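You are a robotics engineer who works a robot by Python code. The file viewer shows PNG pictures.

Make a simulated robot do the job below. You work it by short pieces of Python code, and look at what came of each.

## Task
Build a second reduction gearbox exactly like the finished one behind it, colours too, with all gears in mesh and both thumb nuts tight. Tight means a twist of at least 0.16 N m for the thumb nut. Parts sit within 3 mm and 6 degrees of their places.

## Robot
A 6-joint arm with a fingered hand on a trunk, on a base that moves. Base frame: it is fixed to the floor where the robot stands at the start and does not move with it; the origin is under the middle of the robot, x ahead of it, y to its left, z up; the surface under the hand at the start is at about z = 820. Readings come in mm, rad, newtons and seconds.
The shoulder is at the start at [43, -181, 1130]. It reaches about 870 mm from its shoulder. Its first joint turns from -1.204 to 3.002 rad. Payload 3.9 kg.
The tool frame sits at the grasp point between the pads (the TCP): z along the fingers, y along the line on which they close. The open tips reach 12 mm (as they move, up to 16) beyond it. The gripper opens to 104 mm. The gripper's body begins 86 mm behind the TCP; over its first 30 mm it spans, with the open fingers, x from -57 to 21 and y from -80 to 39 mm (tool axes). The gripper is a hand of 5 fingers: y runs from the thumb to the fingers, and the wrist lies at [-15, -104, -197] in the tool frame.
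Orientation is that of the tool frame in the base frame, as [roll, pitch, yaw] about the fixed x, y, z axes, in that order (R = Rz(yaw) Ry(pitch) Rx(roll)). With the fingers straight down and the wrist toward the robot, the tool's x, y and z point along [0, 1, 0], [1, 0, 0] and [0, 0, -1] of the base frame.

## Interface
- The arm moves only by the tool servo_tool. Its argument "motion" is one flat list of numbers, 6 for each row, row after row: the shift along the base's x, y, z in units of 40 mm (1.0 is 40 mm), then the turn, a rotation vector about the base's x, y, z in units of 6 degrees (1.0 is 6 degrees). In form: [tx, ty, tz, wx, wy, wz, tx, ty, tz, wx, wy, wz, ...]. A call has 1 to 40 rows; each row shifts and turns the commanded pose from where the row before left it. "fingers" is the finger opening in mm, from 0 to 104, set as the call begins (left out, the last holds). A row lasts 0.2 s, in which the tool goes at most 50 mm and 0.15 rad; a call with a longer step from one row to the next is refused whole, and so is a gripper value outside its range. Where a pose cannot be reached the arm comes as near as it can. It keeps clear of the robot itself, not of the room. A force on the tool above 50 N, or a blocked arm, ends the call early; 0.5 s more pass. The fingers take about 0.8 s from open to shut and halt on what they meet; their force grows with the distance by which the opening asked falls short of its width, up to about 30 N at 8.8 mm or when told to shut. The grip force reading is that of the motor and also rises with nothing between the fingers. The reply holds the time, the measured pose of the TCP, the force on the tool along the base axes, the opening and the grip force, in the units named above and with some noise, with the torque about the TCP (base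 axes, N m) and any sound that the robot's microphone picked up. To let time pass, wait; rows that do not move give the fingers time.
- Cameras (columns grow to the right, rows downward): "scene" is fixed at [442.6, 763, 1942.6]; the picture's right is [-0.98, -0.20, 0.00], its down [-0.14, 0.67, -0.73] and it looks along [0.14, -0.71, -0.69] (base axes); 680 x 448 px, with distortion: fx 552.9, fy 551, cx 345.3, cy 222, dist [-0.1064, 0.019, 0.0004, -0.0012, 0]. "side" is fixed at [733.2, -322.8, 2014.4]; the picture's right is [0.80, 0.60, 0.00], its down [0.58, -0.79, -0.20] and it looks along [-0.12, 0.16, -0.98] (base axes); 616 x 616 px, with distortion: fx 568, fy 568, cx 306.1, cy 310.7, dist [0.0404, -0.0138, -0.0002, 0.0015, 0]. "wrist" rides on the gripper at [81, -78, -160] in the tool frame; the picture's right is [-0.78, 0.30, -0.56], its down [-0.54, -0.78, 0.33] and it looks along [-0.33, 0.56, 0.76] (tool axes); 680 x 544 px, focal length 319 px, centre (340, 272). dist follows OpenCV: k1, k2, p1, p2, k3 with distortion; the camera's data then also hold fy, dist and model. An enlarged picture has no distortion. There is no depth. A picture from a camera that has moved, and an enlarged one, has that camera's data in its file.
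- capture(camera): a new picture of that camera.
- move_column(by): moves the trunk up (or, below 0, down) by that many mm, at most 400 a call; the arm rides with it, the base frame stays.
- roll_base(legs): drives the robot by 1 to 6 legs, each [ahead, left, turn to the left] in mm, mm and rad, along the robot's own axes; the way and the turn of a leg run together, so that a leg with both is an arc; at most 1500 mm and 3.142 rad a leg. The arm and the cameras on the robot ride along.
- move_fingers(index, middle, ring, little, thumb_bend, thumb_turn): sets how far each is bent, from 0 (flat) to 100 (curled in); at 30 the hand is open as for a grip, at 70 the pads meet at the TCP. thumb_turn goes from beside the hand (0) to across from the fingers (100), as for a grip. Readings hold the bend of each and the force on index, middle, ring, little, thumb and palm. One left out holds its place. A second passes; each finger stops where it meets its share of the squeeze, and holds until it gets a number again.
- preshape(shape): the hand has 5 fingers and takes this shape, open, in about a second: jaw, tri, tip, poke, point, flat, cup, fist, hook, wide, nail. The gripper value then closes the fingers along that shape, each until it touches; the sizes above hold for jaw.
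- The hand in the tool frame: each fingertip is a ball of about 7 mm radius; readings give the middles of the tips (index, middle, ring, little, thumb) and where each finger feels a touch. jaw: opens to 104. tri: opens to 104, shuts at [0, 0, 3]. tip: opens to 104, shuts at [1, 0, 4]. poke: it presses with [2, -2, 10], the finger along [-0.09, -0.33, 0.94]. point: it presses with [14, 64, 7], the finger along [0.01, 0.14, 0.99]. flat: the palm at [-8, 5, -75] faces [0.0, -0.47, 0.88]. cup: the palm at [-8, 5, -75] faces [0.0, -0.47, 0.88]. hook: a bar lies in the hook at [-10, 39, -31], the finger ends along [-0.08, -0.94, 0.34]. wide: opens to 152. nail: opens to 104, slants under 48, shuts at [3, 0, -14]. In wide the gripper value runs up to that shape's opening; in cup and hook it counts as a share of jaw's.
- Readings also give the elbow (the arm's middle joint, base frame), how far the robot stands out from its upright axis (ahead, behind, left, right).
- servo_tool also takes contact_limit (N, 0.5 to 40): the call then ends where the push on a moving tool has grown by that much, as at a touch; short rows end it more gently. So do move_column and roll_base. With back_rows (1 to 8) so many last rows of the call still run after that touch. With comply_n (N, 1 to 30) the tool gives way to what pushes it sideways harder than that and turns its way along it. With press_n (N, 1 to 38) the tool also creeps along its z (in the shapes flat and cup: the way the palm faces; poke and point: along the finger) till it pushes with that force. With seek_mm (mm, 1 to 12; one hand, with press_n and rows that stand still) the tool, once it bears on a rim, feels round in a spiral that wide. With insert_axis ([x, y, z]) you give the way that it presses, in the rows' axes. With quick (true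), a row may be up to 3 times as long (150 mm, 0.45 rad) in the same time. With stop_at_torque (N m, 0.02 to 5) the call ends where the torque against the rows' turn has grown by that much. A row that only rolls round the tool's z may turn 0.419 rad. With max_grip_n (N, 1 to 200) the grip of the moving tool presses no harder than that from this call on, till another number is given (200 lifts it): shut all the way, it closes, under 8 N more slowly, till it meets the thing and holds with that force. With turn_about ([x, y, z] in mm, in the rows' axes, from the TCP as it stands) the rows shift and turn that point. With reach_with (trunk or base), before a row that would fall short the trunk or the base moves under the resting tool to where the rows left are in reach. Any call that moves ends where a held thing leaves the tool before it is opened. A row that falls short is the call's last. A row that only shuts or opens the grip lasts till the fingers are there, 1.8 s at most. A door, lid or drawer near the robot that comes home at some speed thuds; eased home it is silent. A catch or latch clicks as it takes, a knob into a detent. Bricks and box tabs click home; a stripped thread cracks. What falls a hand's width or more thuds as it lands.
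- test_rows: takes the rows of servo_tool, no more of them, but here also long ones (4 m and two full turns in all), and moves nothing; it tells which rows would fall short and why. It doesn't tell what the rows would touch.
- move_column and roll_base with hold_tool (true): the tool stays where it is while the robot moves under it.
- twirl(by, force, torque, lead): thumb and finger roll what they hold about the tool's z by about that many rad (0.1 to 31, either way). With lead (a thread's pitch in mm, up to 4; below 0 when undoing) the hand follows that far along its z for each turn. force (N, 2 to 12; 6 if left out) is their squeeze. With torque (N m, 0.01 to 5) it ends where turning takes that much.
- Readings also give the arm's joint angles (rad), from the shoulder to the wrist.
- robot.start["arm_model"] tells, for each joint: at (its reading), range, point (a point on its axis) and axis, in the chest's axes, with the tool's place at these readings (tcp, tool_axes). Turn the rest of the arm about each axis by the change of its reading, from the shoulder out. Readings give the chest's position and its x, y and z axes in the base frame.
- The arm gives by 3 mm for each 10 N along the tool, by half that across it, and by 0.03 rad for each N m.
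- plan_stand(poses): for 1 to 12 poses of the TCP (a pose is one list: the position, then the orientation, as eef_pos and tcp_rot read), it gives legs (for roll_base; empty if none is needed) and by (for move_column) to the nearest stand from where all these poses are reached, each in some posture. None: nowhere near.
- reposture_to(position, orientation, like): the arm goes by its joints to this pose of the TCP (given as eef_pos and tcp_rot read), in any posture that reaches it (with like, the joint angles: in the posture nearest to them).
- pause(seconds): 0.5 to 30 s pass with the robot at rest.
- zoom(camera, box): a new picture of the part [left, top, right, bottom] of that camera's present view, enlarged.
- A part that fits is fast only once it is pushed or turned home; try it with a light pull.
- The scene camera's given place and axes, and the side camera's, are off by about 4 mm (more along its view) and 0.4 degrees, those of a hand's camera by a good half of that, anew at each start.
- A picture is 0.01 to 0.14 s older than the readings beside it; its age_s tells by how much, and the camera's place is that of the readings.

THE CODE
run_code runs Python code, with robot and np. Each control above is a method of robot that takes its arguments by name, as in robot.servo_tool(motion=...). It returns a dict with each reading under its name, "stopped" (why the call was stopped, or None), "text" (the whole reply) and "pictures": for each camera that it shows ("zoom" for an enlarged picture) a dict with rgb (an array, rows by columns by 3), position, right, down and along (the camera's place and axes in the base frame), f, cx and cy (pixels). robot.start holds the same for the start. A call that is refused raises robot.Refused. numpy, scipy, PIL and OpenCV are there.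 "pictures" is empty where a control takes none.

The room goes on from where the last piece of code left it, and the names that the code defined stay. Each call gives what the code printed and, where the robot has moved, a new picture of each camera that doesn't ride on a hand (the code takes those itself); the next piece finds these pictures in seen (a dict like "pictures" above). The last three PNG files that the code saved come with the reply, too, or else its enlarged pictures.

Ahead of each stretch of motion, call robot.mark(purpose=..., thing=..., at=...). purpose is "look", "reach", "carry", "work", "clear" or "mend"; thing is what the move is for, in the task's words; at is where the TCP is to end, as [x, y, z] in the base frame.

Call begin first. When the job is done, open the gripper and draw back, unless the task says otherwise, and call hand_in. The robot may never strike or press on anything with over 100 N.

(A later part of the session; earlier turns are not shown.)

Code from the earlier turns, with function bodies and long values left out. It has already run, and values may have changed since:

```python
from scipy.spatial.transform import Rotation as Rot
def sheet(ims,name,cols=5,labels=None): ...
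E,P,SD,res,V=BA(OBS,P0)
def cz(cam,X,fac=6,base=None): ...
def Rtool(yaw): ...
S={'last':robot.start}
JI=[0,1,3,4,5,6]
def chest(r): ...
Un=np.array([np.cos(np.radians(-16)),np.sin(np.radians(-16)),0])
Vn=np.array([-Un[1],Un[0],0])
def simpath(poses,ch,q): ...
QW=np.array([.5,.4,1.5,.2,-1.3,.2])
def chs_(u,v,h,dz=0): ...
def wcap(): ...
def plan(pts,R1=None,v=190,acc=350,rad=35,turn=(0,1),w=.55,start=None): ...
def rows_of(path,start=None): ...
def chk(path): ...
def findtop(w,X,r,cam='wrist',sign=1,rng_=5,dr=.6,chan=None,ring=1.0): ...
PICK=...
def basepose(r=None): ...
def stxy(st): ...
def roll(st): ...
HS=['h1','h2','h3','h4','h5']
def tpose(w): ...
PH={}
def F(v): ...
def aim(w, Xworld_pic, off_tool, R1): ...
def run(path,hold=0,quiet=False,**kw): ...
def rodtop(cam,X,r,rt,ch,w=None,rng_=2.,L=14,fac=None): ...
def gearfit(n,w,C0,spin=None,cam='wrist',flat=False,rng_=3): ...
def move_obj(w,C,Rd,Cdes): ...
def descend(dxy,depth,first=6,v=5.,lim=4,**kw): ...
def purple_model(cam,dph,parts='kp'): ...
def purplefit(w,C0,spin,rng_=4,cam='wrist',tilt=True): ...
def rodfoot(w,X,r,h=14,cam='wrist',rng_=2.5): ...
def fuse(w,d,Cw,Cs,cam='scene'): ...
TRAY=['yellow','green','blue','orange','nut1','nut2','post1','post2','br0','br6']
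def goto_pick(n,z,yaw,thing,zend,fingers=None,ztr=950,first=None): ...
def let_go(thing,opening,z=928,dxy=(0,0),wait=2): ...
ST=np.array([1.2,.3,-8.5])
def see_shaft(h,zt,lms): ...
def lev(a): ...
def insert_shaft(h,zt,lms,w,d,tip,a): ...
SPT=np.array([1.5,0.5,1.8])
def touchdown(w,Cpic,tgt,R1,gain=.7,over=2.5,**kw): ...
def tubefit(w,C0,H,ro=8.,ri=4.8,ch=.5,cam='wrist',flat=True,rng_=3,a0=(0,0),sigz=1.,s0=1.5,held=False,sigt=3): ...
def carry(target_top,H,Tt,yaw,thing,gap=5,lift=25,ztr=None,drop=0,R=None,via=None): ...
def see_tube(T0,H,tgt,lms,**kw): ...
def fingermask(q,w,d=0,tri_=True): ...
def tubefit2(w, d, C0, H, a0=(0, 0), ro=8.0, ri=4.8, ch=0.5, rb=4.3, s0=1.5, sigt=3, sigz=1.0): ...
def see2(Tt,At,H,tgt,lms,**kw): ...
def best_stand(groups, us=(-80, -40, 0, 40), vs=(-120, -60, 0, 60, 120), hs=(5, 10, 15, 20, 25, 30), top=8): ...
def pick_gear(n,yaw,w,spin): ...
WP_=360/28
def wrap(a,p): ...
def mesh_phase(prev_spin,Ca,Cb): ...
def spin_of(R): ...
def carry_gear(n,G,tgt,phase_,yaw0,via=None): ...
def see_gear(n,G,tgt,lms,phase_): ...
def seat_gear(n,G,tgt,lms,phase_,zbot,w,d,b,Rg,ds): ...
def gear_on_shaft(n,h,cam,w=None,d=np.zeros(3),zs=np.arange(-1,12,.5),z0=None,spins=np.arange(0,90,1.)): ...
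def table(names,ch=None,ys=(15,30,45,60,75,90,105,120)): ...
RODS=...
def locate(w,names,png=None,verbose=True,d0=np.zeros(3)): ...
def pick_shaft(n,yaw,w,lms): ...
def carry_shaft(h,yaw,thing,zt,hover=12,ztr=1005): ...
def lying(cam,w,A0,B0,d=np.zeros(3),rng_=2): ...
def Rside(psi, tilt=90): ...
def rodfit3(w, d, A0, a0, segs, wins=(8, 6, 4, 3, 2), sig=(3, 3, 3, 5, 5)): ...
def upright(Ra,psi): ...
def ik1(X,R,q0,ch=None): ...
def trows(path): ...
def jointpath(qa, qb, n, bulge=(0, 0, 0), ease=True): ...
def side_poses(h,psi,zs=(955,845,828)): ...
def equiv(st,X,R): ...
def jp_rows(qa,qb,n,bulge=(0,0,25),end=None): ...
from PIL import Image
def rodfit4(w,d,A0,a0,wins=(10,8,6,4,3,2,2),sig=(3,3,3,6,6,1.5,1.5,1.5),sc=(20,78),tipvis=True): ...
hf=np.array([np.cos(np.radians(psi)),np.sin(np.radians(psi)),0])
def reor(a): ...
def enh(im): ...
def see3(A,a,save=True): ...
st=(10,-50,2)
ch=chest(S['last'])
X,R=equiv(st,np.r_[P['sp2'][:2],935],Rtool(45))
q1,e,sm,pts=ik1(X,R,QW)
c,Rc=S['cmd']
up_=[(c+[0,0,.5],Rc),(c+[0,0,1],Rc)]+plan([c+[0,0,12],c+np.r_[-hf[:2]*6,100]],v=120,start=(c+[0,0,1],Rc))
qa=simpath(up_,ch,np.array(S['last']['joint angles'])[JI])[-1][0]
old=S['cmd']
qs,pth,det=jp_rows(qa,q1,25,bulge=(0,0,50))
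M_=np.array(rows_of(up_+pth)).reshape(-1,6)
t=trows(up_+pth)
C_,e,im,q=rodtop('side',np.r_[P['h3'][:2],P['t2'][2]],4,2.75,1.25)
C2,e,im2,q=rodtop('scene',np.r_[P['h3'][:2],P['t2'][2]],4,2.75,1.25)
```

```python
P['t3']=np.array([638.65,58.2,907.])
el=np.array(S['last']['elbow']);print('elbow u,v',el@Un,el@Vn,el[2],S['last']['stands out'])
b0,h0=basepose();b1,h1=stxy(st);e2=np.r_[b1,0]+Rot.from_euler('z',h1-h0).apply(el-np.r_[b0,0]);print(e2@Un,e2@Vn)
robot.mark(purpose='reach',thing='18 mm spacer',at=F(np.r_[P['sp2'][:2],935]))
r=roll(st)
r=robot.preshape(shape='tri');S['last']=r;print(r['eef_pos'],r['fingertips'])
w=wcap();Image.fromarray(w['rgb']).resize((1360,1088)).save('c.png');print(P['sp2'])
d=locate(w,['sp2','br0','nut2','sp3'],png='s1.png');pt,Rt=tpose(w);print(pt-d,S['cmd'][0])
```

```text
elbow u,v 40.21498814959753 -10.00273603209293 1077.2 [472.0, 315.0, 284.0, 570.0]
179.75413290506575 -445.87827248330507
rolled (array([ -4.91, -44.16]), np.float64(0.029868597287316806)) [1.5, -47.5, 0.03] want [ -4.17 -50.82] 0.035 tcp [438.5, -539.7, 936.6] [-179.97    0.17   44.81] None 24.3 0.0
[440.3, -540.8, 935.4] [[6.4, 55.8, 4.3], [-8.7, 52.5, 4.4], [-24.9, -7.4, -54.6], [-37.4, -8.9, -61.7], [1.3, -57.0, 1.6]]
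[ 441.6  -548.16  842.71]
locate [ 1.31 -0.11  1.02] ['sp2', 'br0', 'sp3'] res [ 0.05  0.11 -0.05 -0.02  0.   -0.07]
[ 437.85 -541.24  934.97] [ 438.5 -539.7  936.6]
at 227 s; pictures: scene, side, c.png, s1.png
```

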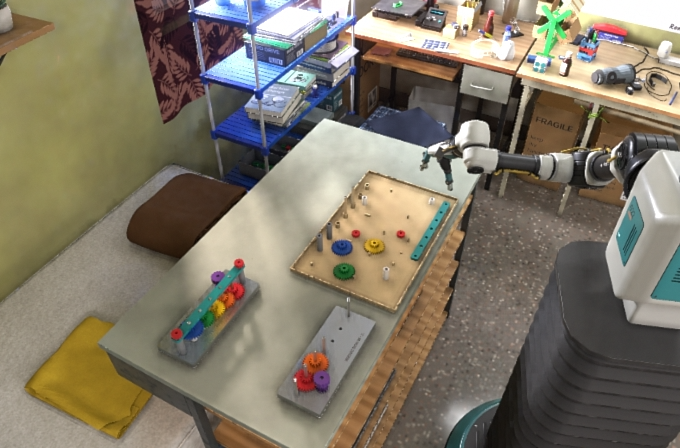

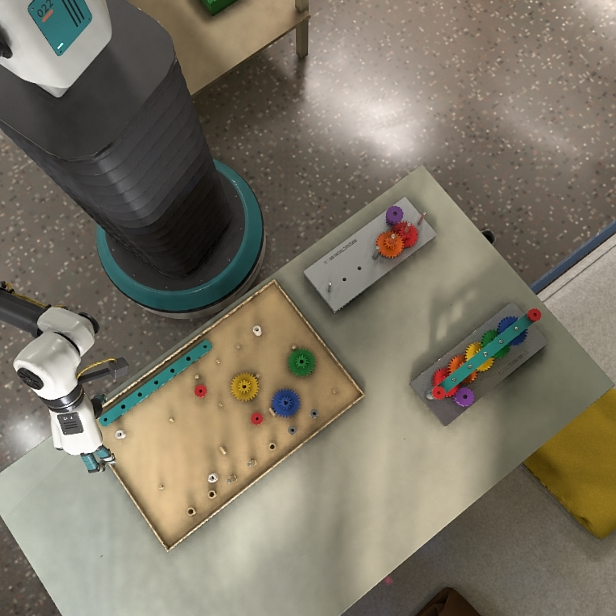

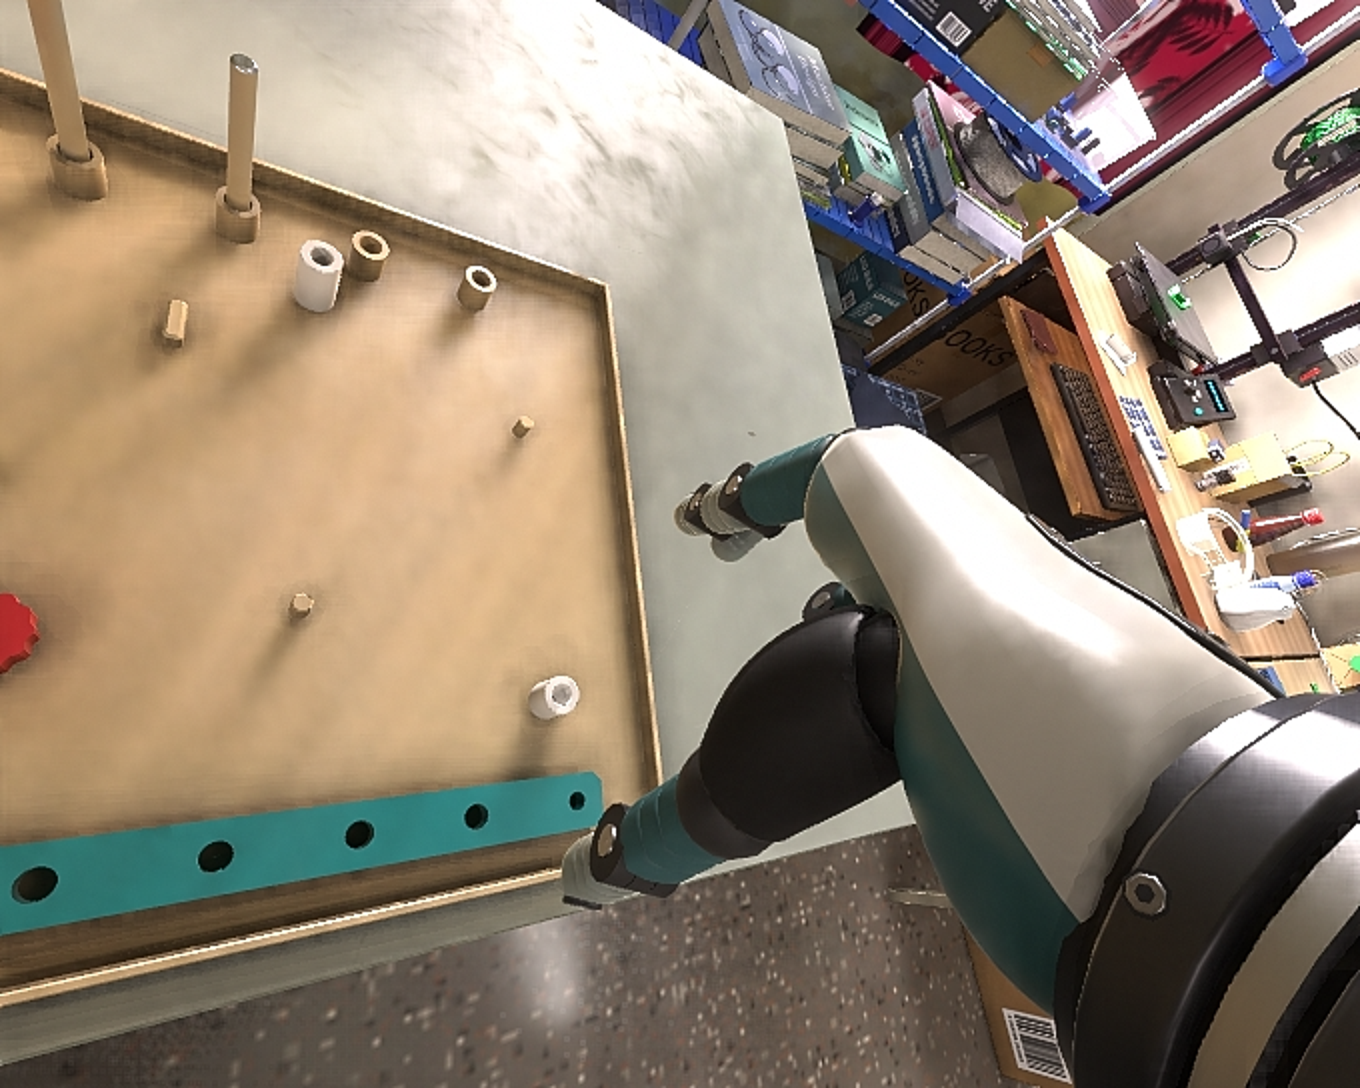

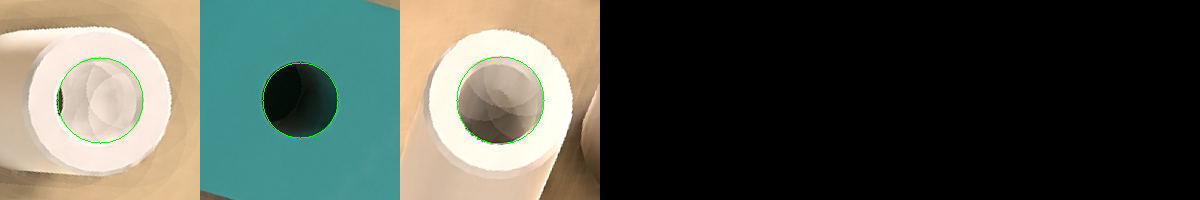

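```python
def pick_tube(n,H,yaw,w,lms,T=(1.0,.3,-1.5),op=32,grip=6,ro=8.,ri=4.8,tol=(1.6,2.2)):
    R1=Rtool(yaw);T=np.array(T);d=locate(w,lms);C_,a,e,im=tubefit(w,P[n]+d,H,ro,ri);g=aim(w,C_,T,R1);c=S['cmd'][0]
    L=c[2]-g[2];path=plan([g+[0,0,min(25,L*.5)],g],R1,v=110,acc=250,turn=(0,.6));assert chk(path)
    run(path,fingers=op,hold=1)
    for k in range(2):
        w=wcap();pt,Rt=tpose(w);C_,a,e,im=tubefit(w,C_,H,ro,ri,held=True);t=Rt.inv().apply(C_-pt);print('top in tool',t,round(e,2))
        if abs(t[0]-T[0])<tol[0] and abs(t[1]-T[1])<tol[1] and abs(t[2]-T[2])<2:break
        if k==1:return None,im
        g=S['cmd'][0]+.8*(aim(w,C_,T,R1)-S['cmd'][0]);run([(g,R1)],hold=1)
    r=run([],hold=4,fingers=0,max_grip_n=grip);print(r['finger forces'],r['touch'])
    w=wcap();pt,Rt=tpose(w);C2,a,e,im=tubefit(w,C_,H,ro,ri,flat=False,held=True);t=Rt.inv().apply(C2-pt);print('held',t,np.degrees(a[:2]),round(e,2))
    S['off']=S['cmd'][0]-(pt-(C_-P[n]));return (t,Rt.inv().apply(a)),im
robot.mark(purpose='reach',thing='18 mm spacer',at=F(P['sp2']+[0,0,-1.5]))
G,im=pick_tube('sp2',18,45,w,['sp2','br0','nut2','sp3']);Image.fromarray(im).save('s1.png')
```

```text
locate [ 1.31 -0.09  1.01] ['sp2', 'br0', 'sp3'] res [ 0.05  0.11 -0.05 -0.08 -0.   -0.02]
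err 0.000 sm 0.23 mg 0.64 dq 0.06 elz 1034 q [-0.    0.65  1.59  0.15 -1.15  0.94]
pos [ 442.2 -547.2  841.3] err [ 1.05 -0.6  -2.94] [ 0.06  0.15 -0.19] F [-0.1, -0.1, -0.1] T [0.03, 0.0, -0.02] gap 33.3 grip 0.0 stop None
top in tool [ 0.46  0.78 -1.18] 0.48
pos [ 442.4 -547.   843. ] err [ 1.25 -0.4  -1.24] [ 0.06  0.15 -0.19] F [0.13, 0.04, 0.27] T [0.02, 0.02, 0.02] gap 7.7 grip 5.5 stop None
[2.5, 3.8, 0.1, 0.0, 4.8, 0.0] [[3.0, 6.3, 3.9], [-5.0, 6.2, 4.3], None, None, [-0.5, -7.4, 2.9]]
held [ 0.59 -0.54 -0.39] [-0.23 -0.05] 0.35
at 235 s; pictures: scene, side, s1.png
```

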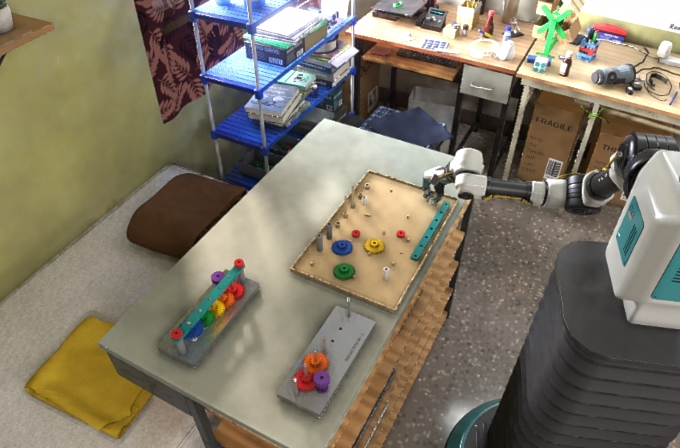

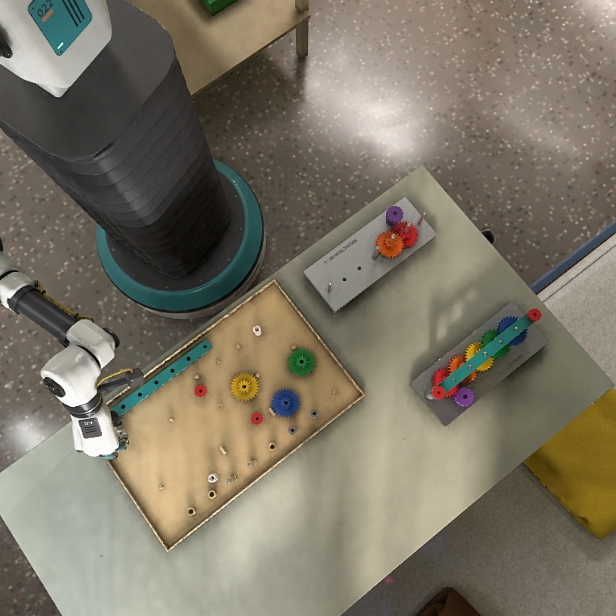

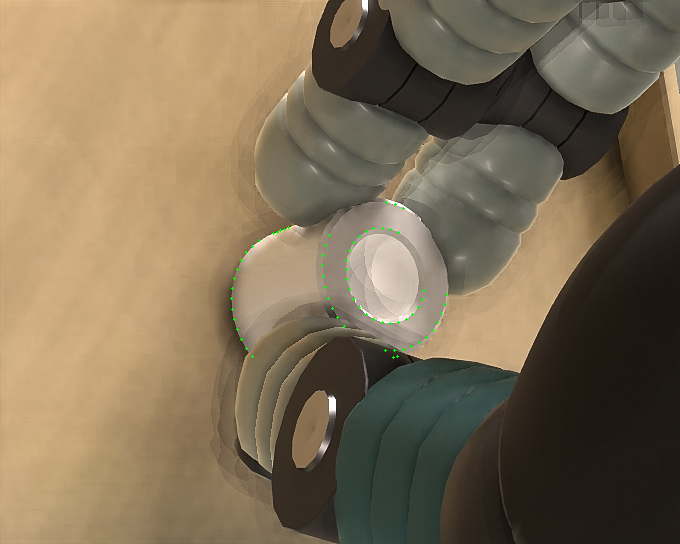

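```python
st=(10,-45,26);X,R=equiv(st,np.r_[P['t3'][:2]+[-3,1],950],Rtool(72));c,Rc=S['cmd']
path=plan([np.r_[c[:2],925],np.r_[c[:2]+(X-c)[:2]*.35,950],X],R,rad=[55,60],turn=(.12,.9));assert chk(path)
robot.mark(purpose='carry',thing='18 mm spacer',at=F(np.r_[P['h3'][:2],862]))
r=run(path);print(r['finger forces'],r['touch'])
r=roll(st);print(r['finger forces'],r['touch'])
LM=['t1','t2','t3','pk','studA','studB','h4','h5']
w,d,b,a2,Tt,At,ims=see2(G[0],G[1],18,P['t3'],LM);sheet(ims,'s1.png',2)
```

```text
err 0.000 sm 0.28 mg 0.16 dq 0.13 elz 1006 q [ 0.68 -0.24  1.18 -0.67 -1.42  0.83]
pos [ 621.  -211.6  950.3] err [ 0.32 -0.67  0.3 ] [ 0.11 -0.05 -0.15] F [0.2, -0.2, -0.9] T [0.03, 0.03, -0.01] gap 6.4 grip 5.8 stop None
[2.0, 3.4, 0.0, 0.0, 4.9, 0.1] [[5.5, 4.7, 4.3], [-6.1, 6.6, 4.1], None, None, [-1.1, -8.6, 2.7]]
rolled (array([ -3.4 , -44.59]), np.float64(0.4449613885713836)) [8.2, -40.3, 0.441] want [ -2.79 -46.01] 0.454 tcp [635.0, 53.0, 950.7] [-179.91   -0.11   71.33] None 7.5 5.5
[3.5, 4.2, 0.0, 0.0, 5.2, 0.1] [[4.2, 4.7, 4.1], [-6.2, 6.1, 3.6], None, None, [-1.0, -8.1, 3.3]]
locate [-1.07  0.64  0.47] ['h4', 'h5', 't1', 't2'] res [-0.04 -0.04  0.03  0.02 -0.11  0.03  0.14  0.04]
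top in tool [-0.52  0.1   0.75] bottom - target [-1.78 -6.91 24.65] lean [-0.67 -1.53] fit 0.94 cmd-true [-1.73  1.67  0.3 ]
at 240 s; pictures: scene, side, s1.png
```

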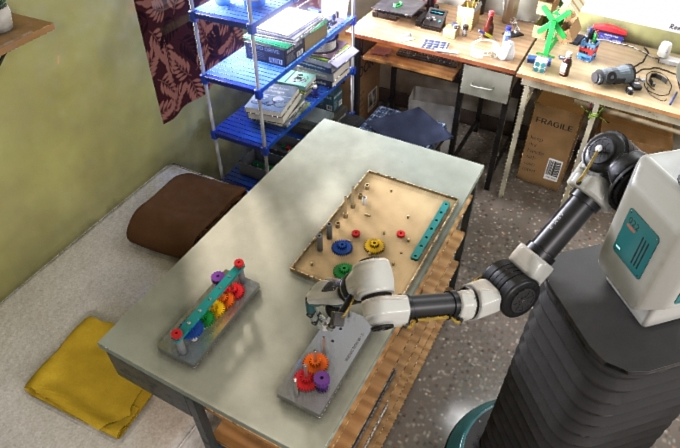

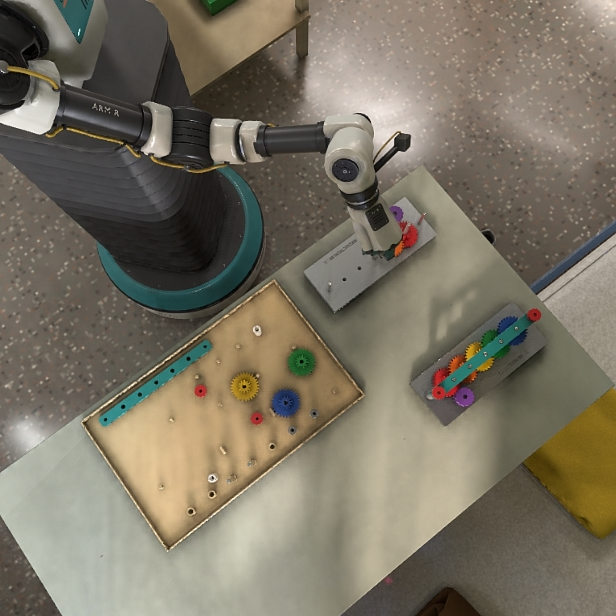

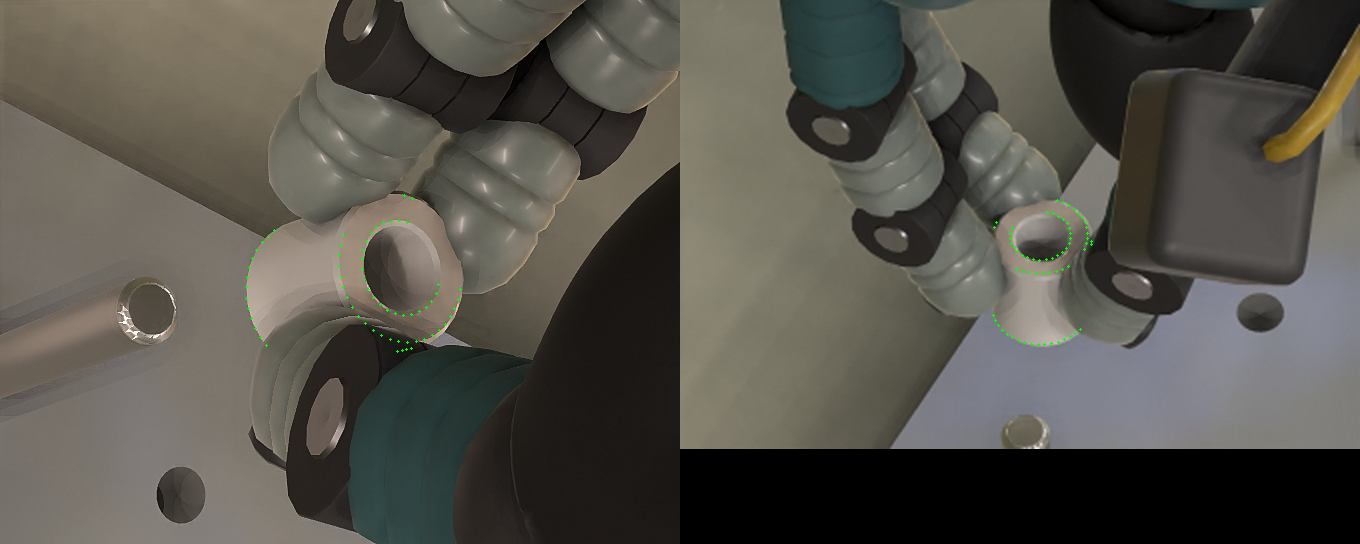

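```python
def seat_tube(H,tgt,lms,w,d,b,a2,Tt,At,depth,lim=3,tol=1.9,level=.7,**kw):
    Rd=Rot.from_rotvec(lev(a2).as_rotvec()*level);g,Rn=move_obj(w,b+d,Rd,tgt+d+[0,0,2.5]);path=plan([g+[0,0,4],g],Rn,v=45,acc=140,rad=10) if b[2]-tgt[2]>12 else plan([g],Rn,v=35,acc=120);assert chk(path);run(path,hold=1)
    w,d,b,a2,Tt,At,ims=see2(Tt,At,H,tgt,lms,**kw);e=b-tgt
    if np.hypot(*e[:2])>tol:return (w,d,b,a2,Tt,At),ims,False
    r=descend(-e[:2]*.65,e[2]+depth,lim=lim);print(r['finger forces'],r['touch'])
    w=wcap();d=locate(w,lms);pt,Rt=tpose(w);print('bottom z',(pt+Rt.apply(Tt)-d)[2]-H);S['off']=S['cmd'][0]-pt+d
    return (w,d,b,a2,Tt,At),ims+[cz('scene',pt-d,9)['rgb'],cz('wrist',pt,4,w)['rgb']],True
o,ims,ok=seat_tube(18,P['t3'],LM,w,d,b,a2,Tt,At,907-846);print(ok);sheet(ims,'s1.png',2)
```

```text
err 0.000 sm 0.37 mg 0.16 dq 0.03 elz 1062 q [ 0.68 -0.24  1.1  -0.69 -1.37  0.87]
pos [636.8  60.  927.7] err [-0.14 -0.26 -0.85] [ 0.11  0.1  -0.06] F [-0.8, 0.3, -0.2] T [0.02, 0.0, 0.01] gap 7.5 grip 5.9 stop None
locate [-1.91  1.2  -0.15] ['h4', 't1', 't2'] res [ 0.01 -0.02 -0.13  0.07  0.11 -0.02]
top in tool [ 0.85 -1.28 -2.23] bottom - target [-0.97  1.48  4.99] lean [ 0.33 -0.22] fit 0.95 cmd-true [-1.76  1.9   0.78]
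pos [638.6  59.7 864. ] err [1.03 0.4  1.44] [ 0.22  0.06 -0.06] F [0.0, 0.0, 0.4] T [0.0, 0.0, 0.0] gap 9.2 grip 5.7 stop stopped in row 18: the force on the tool changed by as much as was asked; the commanded pose now lies on the row's line, as far along as the tool got
[3.6, 4.8, 0.1, 0.0, 5.6, 0.1] [[6.0, 6.1, 5.2], [-6.0, 6.4, 4.4], None, None, [-0.2, -7.9, 3.0]]
locate [-2.99  1.84  6.17] ['t1', 't2'] res [ 0.48 -0.21 -0.44  0.2 ]
bottom z 842.4201586090691
True
at 246 s; pictures: scene, side, s1.png
```

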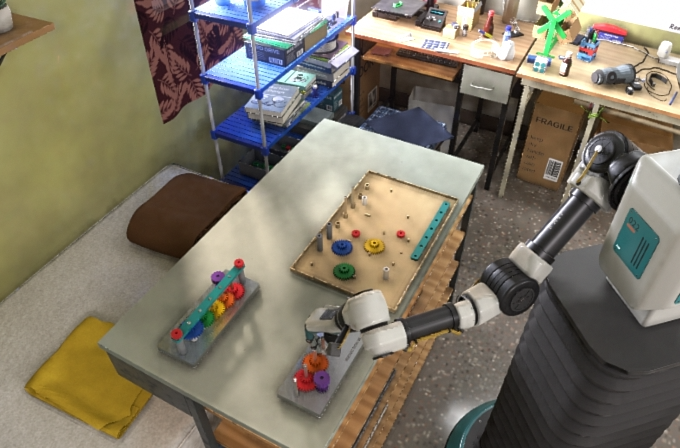

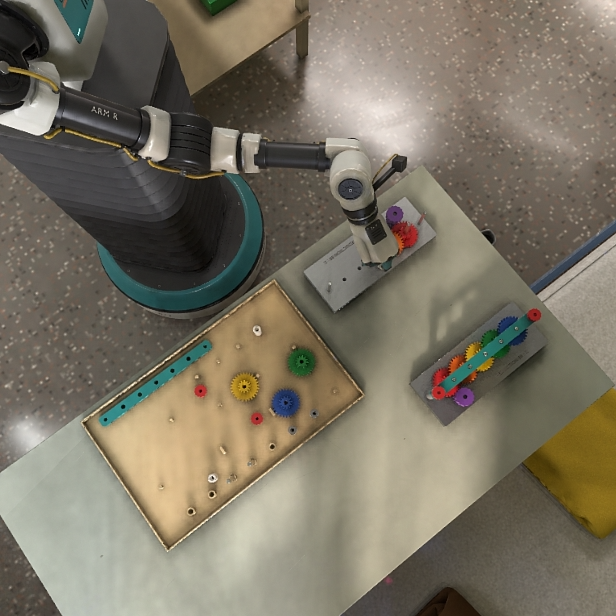

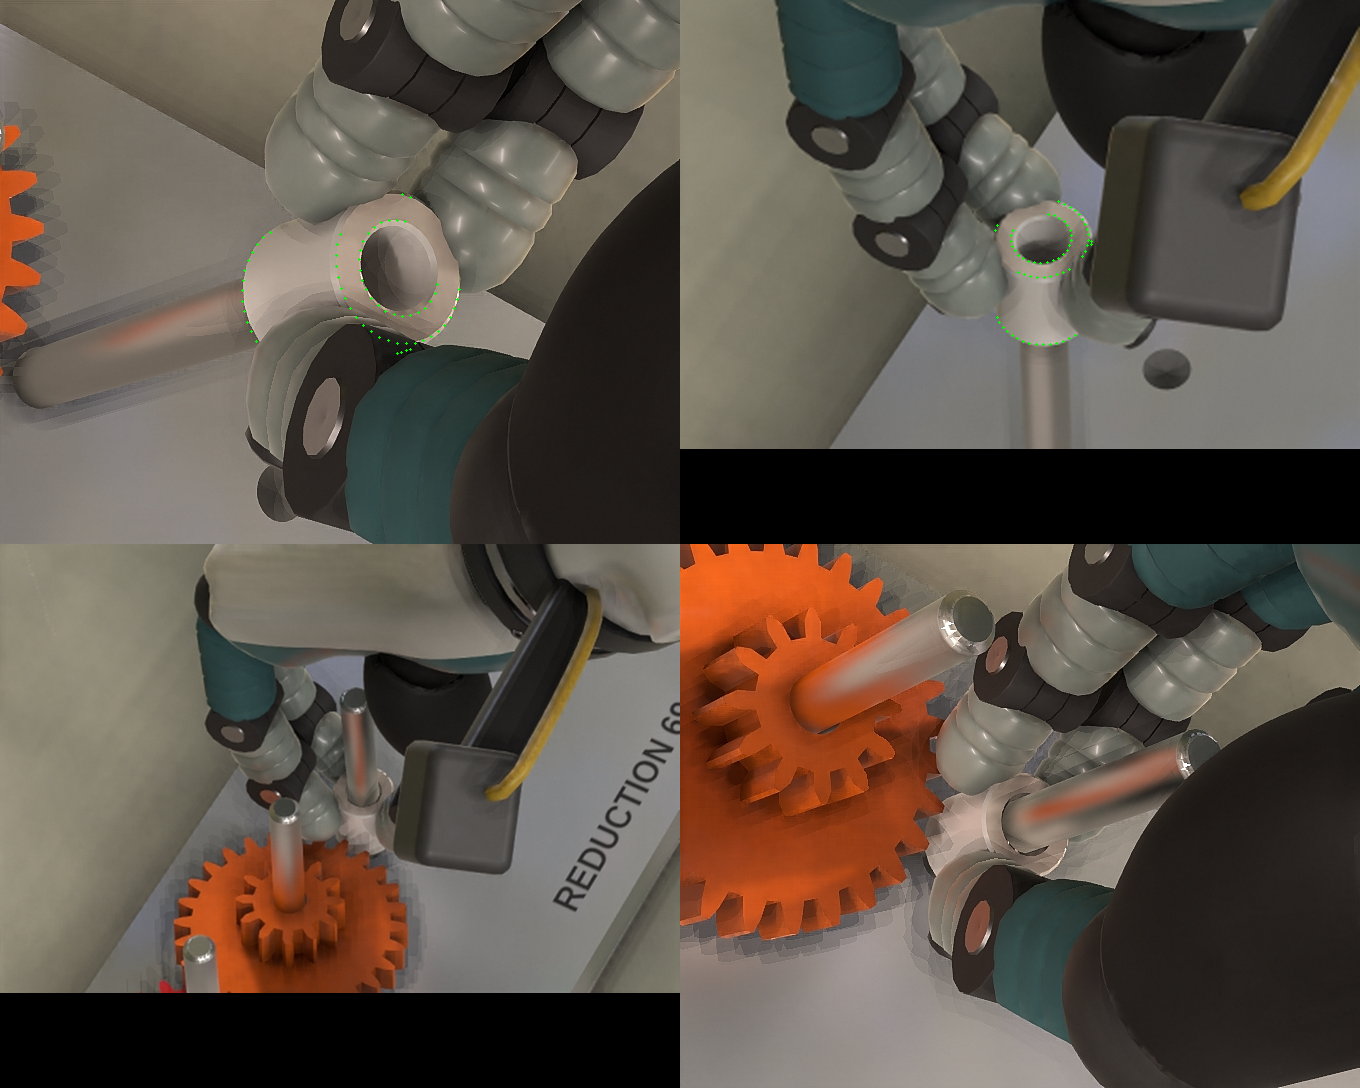

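```python
S['off']=np.array([-1.8,1.9,.5])
def clear_to(thing,opening,n,z,yaw,nthing,zend,ztop=930,ztr=955,dxy=(0,0),fingers=None):
    let_go(thing,opening,z=ztop,dxy=dxy)
    return goto_pick(n,z,yaw,nthing,zend,fingers=fingers,ztr=ztr)
r=clear_to('18 mm spacer',28,'yellow',885,53.4,'yellow gear',843,fingers=40)
w=wcap();d=locate(w,TRAY+['sp4']);C_,Rg,im=gearfit('yellow',w,P['yellow']+d,flat=False,spin=None,rng_=5) if 0 else (None,None,None)
print(PH, WP_)
C_,a_,e,im=tubefit(None,np.r_[P['h3'][:2],859.2],18,cam='scene',rng_=1.5);print(C_,e)
Co,so,im2=gear_on_shaft('orange','h2','side',z0=868.2,zs=[0],spins=np.arange(4,15,.5))
sheet([im,im2,w['rgb']],'s1.png',2)
```

```text
pos [636.9  61.9 929.8] err [-1.7  2.2 -0.2] [ 0.11  0.1  -0.06] F [0.4, 0.6, 0.3] T [0.01, 0.03, 0.02] gap 28.3 grip 0.1 stop None
err 0.000 sm 0.27 mg 0.16 dq 0.14 elz 1004 q [-0.01  0.66  1.75  0.06 -1.45  1.2 ]
pos [ 581.3 -324.2  884.9] err [-0.64 -1.29 -0.1 ] [0.11 0.25 0.17] F [-0.4, 0.3, 0.0] T [-0.03, -0.02, 0.02] gap 38.4 grip 0.1 stop None
locate [-0.54 -0.1  -0.33] ['yellow', 'green', 'blue', 'nut1', 'post1', 'post2'] res [-0.02  0.05 -0.21 -0.06 -0.   -0.05  0.1   0.   -0.01  0.07  0.07 -0.01]
{'red': (np.float64(24.77435075094031), np.float64(11.905116534157756)), 'orange': (np.float64(21.968020023027563), np.float64(9.349352979186484)), 'yellow': (np.float64(8.358620244081262), np.float64(4.279450884143873)), 'green': (np.float64(28.56590232125258), np.float64(11.524036450522095)), 'blue': (np.float64(19.05324375379763), np.float64(1.820760837427429))} 12.857142857142858
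[638.57  57.99 859.18] 0.5237905772665581
orange side offset [ 1.06 -0.8   2.37] tilt [-0.07 -0.29] spin 13.92 fit 0.46
at 253 s; pictures: scene, side, s1.png
```

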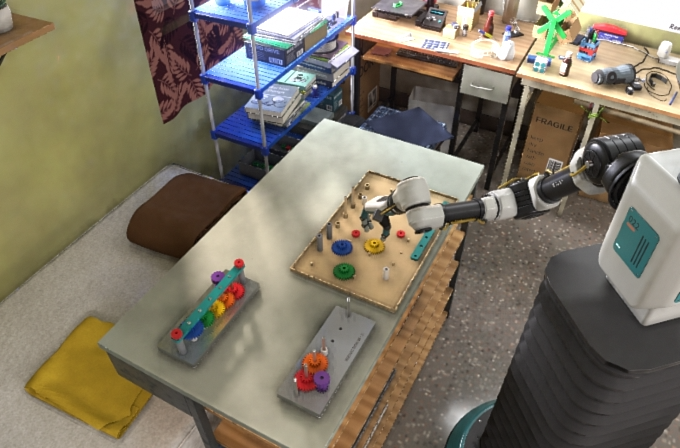

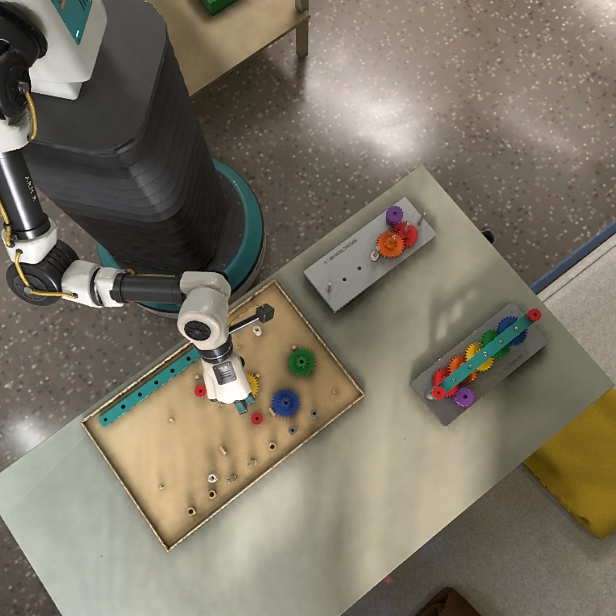

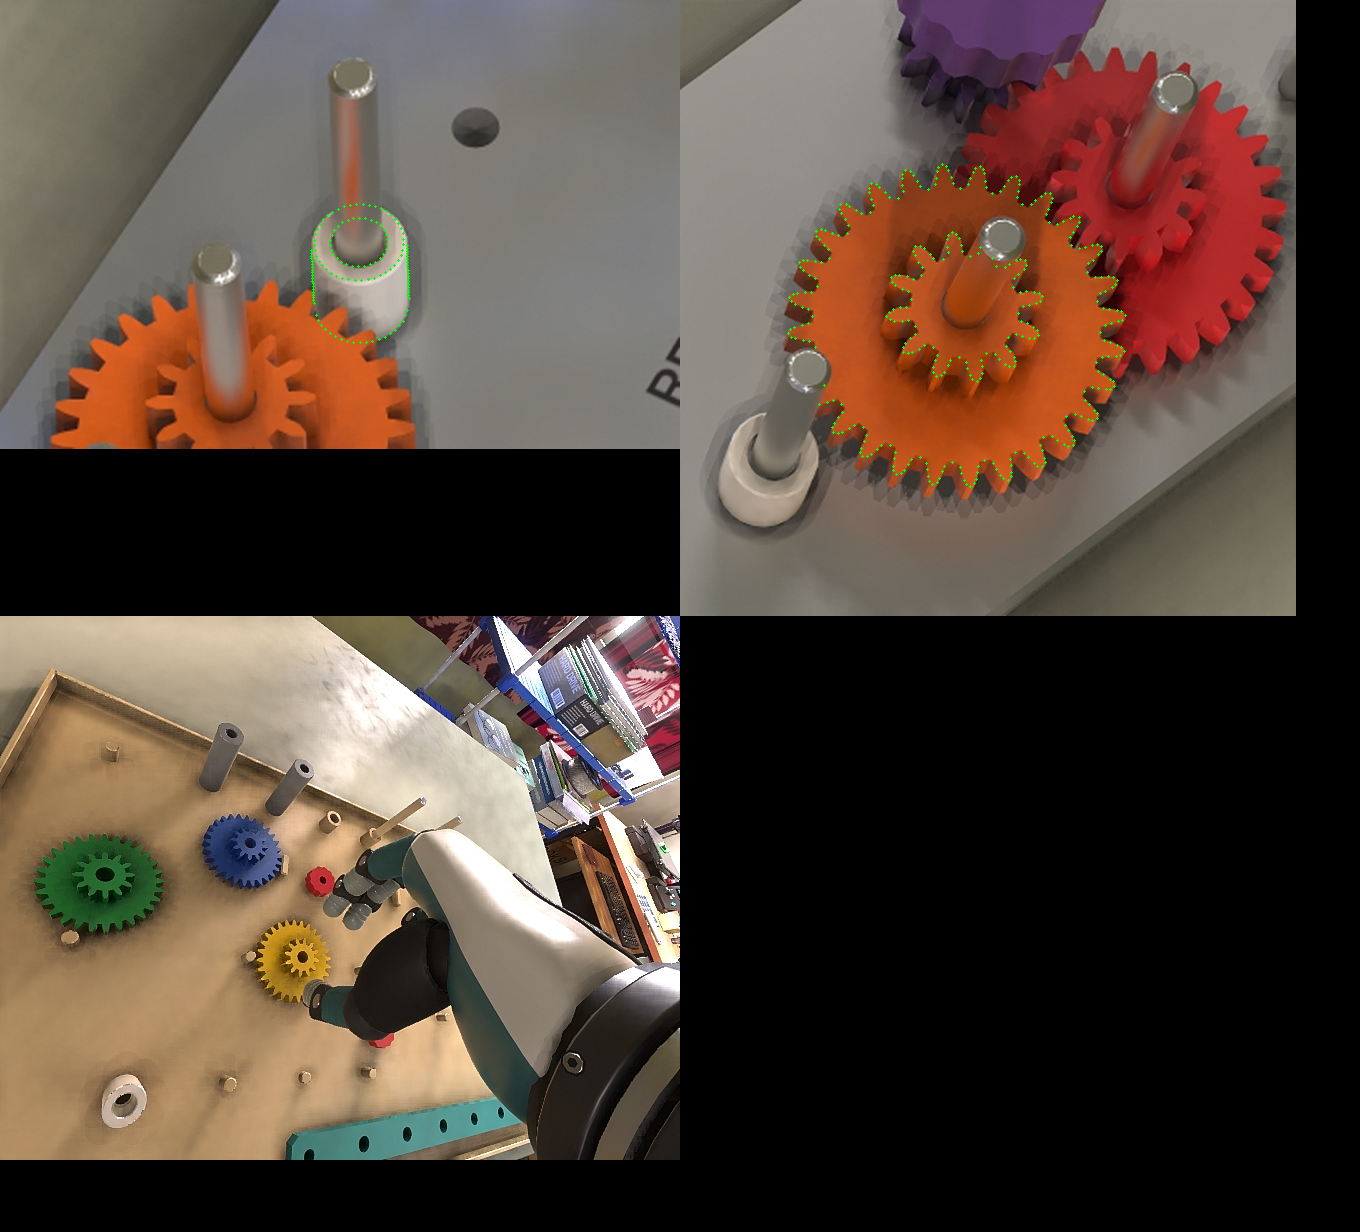

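```python
Co,so,im=gear_on_shaft('orange','h2','scene',z0=868.2,zs=[-1,0,1,2],spins=np.arange(10,18,.5))
Cr,sr,im2=gear_on_shaft('red','h1','scene',z0=859.2,zs=[-1,0,1,2])
Cr,sr,im3=gear_on_shaft('red','h1','side',z0=859.2,zs=[0],spins=sr+np.arange(-2,2,.5))
for n in('t1','t2','t3'):
    print(n,rodtop('side',P[n],*RODS[n])[0]-P[n],rodtop('scene',P[n],*RODS[n])[0]-P[n],P[n]-P['h'+n[1]])
for n in('h4','h5'):print(n,findtop(None,P[n],4.12,cam='side',rng_=2)[0]-P[n])
sheet([im,im2,im3],'s1.png',2)
```

```text
orange scene offset [0.15 2.2  2.64] tilt [-0.15  0.38] spin 13.91 fit 0.49
red scene offset [-0.45  0.14 -1.02] tilt [-0.58  0.35] spin 87.78 fit 0.48
red side offset [-0.2  -0.12  1.1 ] tilt [ 0.02 -0.31] spin 87.64 fit 0.5
t1 [-0.63 -0.53  0.  ] [-0.8  -0.53  0.  ] [ 0.17  1.07 65.82]
t2 [1.81 0.14 0.  ] [1.52 0.2  0.  ] [ 0.14  0.   65.82]
t3 [ 0.2  -0.12  0.  ] [-0.19 -0.07  0.  ] [ 0.02 -0.07 65.84]
h4 [0.06 0.01 0.  ]
h5 [-0.05  0.03  0.  ]
at 253 s; pictures: s1.png
```

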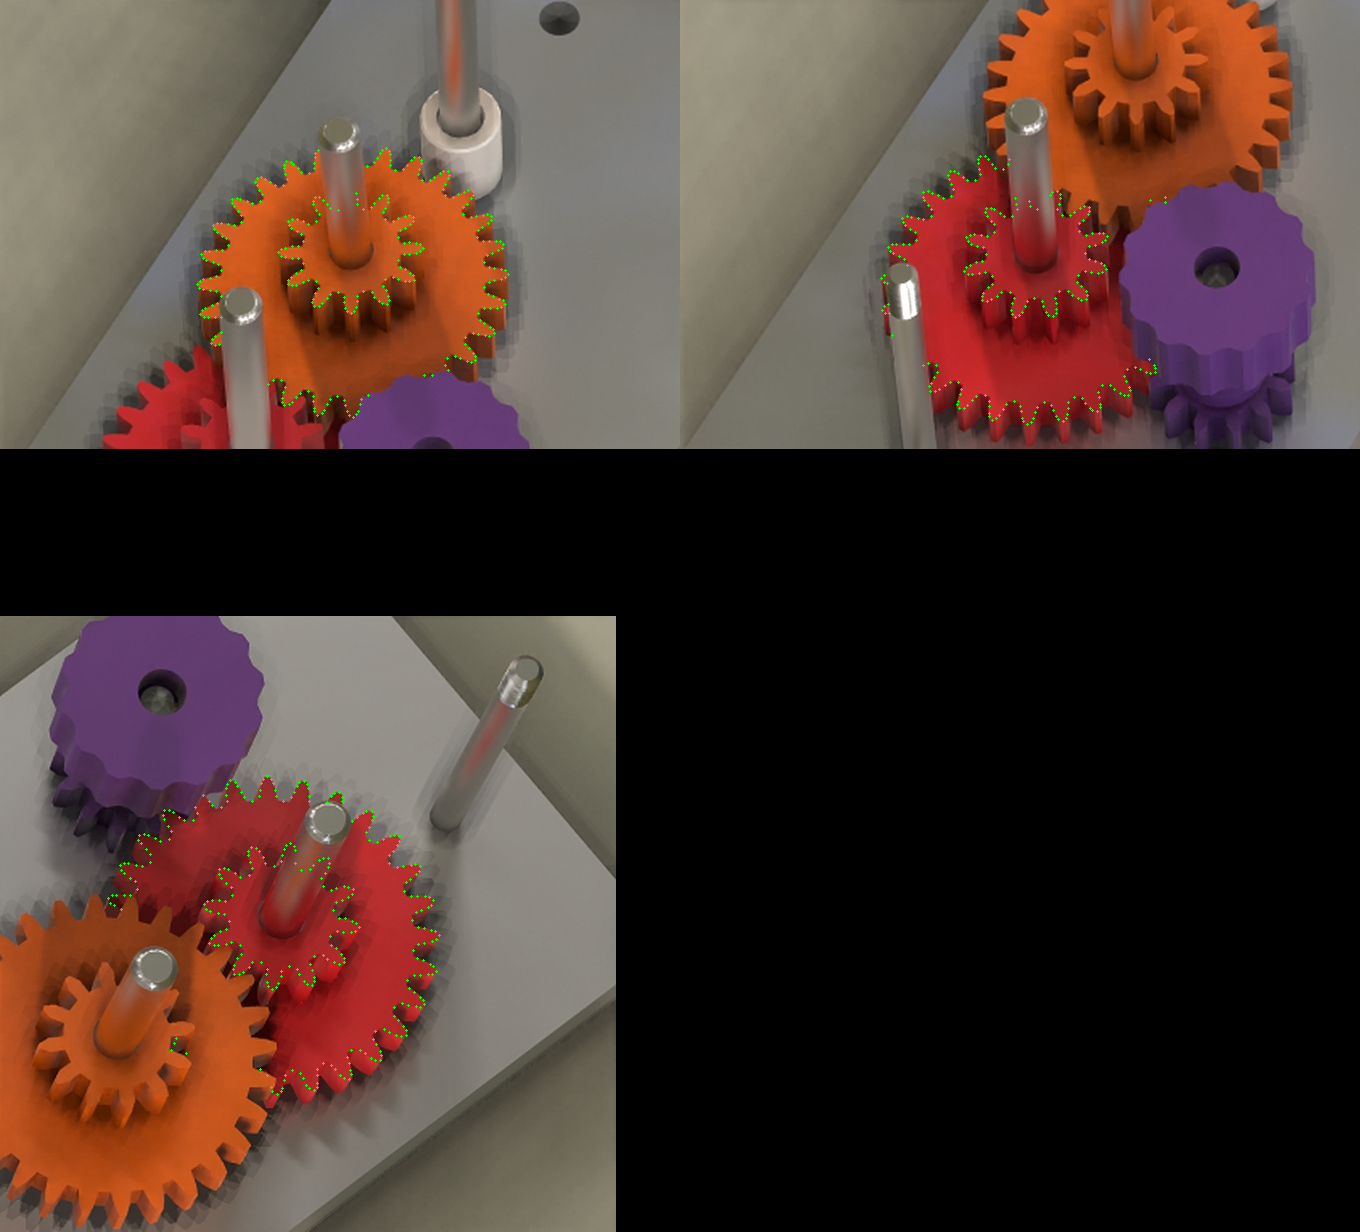

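```python
P['t1']=P['t1']+[-.7,-.53,0];P['t2']=P['t2']+[1.67,.17,0]
def pick_gear(n,yaw,w,spin,grip=7):
    d=locate(w,TRAY,verbose=False)
    C_,Rg,im=gearfit(n,w,P[n]+d,flat=True,spin=spin,rng_=4);R1=Rtool(yaw);g=aim(w,C_,[1.0,-.5,.8],R1);c=S['cmd'][0];dep=c[2]-g[2]+3
    zs=np.linspace(0,dep,int(dep/5)+2)[1:];path=[(np.r_[c[:2]+(g-c)[:2]*min(1,z/15),c[2]-z],R1) for z in zs]
    r=run(path,contact_limit=1.5,fingers=36)
    w=wcap();pt,Rt=tpose(w);C_,Rg,im=gearfit(n,w,C_,spin=spin_of(Rg),rng_=5);t=Rt.inv().apply(C_-pt);print('top in tool',t)
    if not(abs(t[0]-1.0)<2.3 and abs(t[1]+.5)<3 and -1.5<t[2]<2.2):return None,im
    r=run([],hold=4,fingers=0,max_grip_n=grip,press_n=3);print(r['finger forces'],r['touch'])
    w=wcap();pt,Rt=tpose(w);C2,Rg,im=gearfit(n,w,C_,spin=spin_of(Rg),rng_=5);S['off']=S['cmd'][0]-(pt-(C_-P[n]));t=Rt.inv().apply(C2-pt);print('held',t);return (t,Rt.inv()*Rg),im
w=wcap();G,im=pick_gear('yellow',53.4,w,None);Image.fromarray(im).save('s1.png')
```

```text
yellow centre [ 583.17 -324.51  843.54] tilt [0.   0.18] spin 68.44 fit 0.48
pos [ 584.5 -322.7  845.2] err [0.3  0.29 3.3 ] [0.04 0.15 0.17] F [0.3, -0.6, -0.7] T [0.02, -0.02, -0.01] gap 35.2 grip 0.0 stop stopped in row 9: the force on the tool changed by as much as was asked; the commanded pose now lies on the row's line, as far along as the tool got
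yellow centre [ 583.55 -323.84  842.74] tilt [-0.2   0.32] spin 68.51 fit 0.49
top in tool [-0.47  0.58  0.92]
pos [ 584.2 -322.4  845. ] err [-0.3  0.3 -0.2] [0.04 0.15 0.17] F [-0.05, 0.16, 3.02] T [0.03, -0.01, -0.02] gap 18.8 grip 6.9 stop None
[5.3, 3.8, 0.1, 0.0, 7.8, 0.0] [[7.2, 11.1, 6.7], [-7.7, 12.2, 4.1], None, None, [0.1, -16.1, 3.9]]
yellow centre [ 580.99 -322.11  842.86] tilt [-0.27  0.14] spin 70.17 fit 0.49
held [-0.7  -2.23  0.56]
at 257 s; pictures: scene, side, s1.png
```

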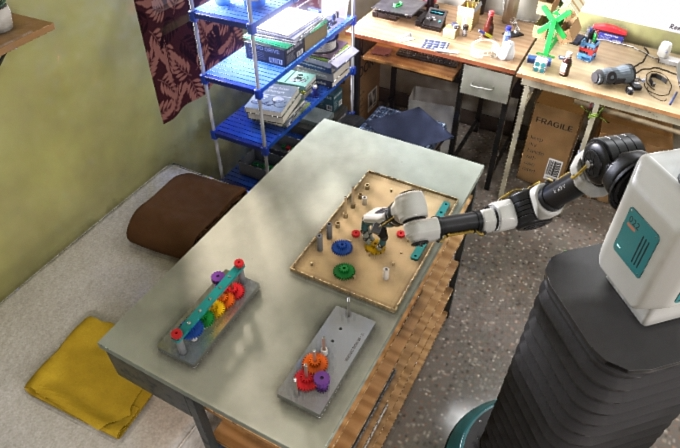

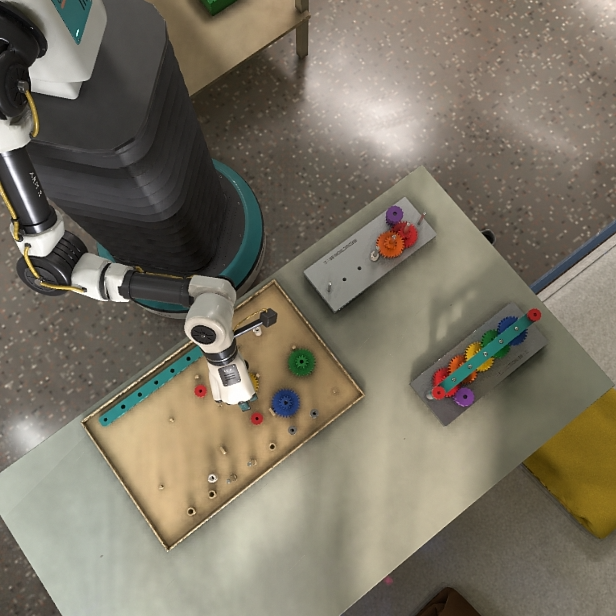

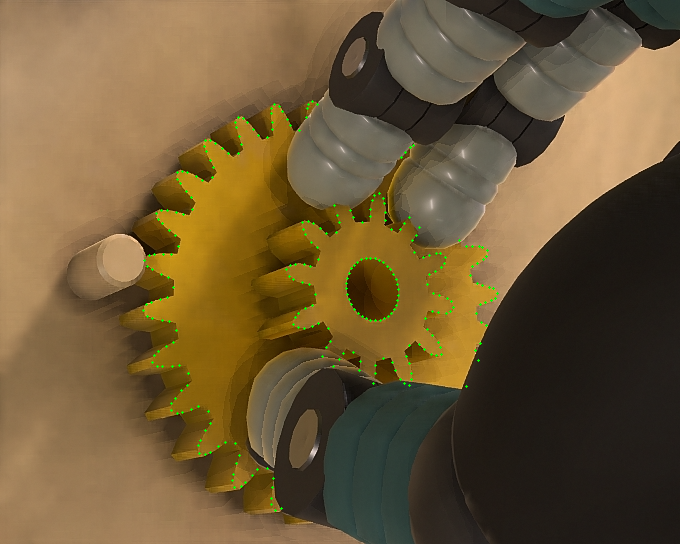

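```python
TRAY.remove('yellow');S['off']=np.array([-1.8,1.9,.5])
ph=mesh_phase(13.9,P['h2']+[.6,.2,0],P['h3']);print('phase',ph)
r=carry_gear('yellow',G,P['t3'],ph,88)
LM=['t1','t2','pk','studA','studB','h4','h5']
w,d,b,Rg,ds,G,ims=see_gear('yellow',G,P['t3'],LM,ph);sheet(ims,'s1.png',2);print(G[0])
```

```text
phase 2.0006881091988262
yaw 88.27151806059777
err 0.000 sm 0.27 mg 0.19 dq 0.13 elz 1003 q [ 0.63 -0.21  1.23 -0.5  -1.3   0.54]
pos [ 595.1 -265.6  947.3] err [ -44.   -326.34   15.24] [  0.27  -0.11 -27.14] F [1.0, -0.1, 0.4] T [-0.03, -0.04, 0.01] gap 1.1 grip 0.1 stop stopped in row 7: the held thing left the tool; the commanded pose is now the measured one
Traceback (most recent call last):
  File "code139", line 3, in <module>
    r=carry_gear('yellow',G,P['t3'],ph,88)
  File "code83", line 9, in carry_gear
    return carry(tgt,18,G[0],yaw,n+' gear',gap=6,lift=25,ztr=955,drop=60,via=via)
  File "code76", line 33, in carry
    r=run(path,hold=1);print(r['finger forces'],r['touch']);return r
                                                ~^^^^^^^^^
KeyError: 'touch'
at 259 s; pictures: scene, side
```

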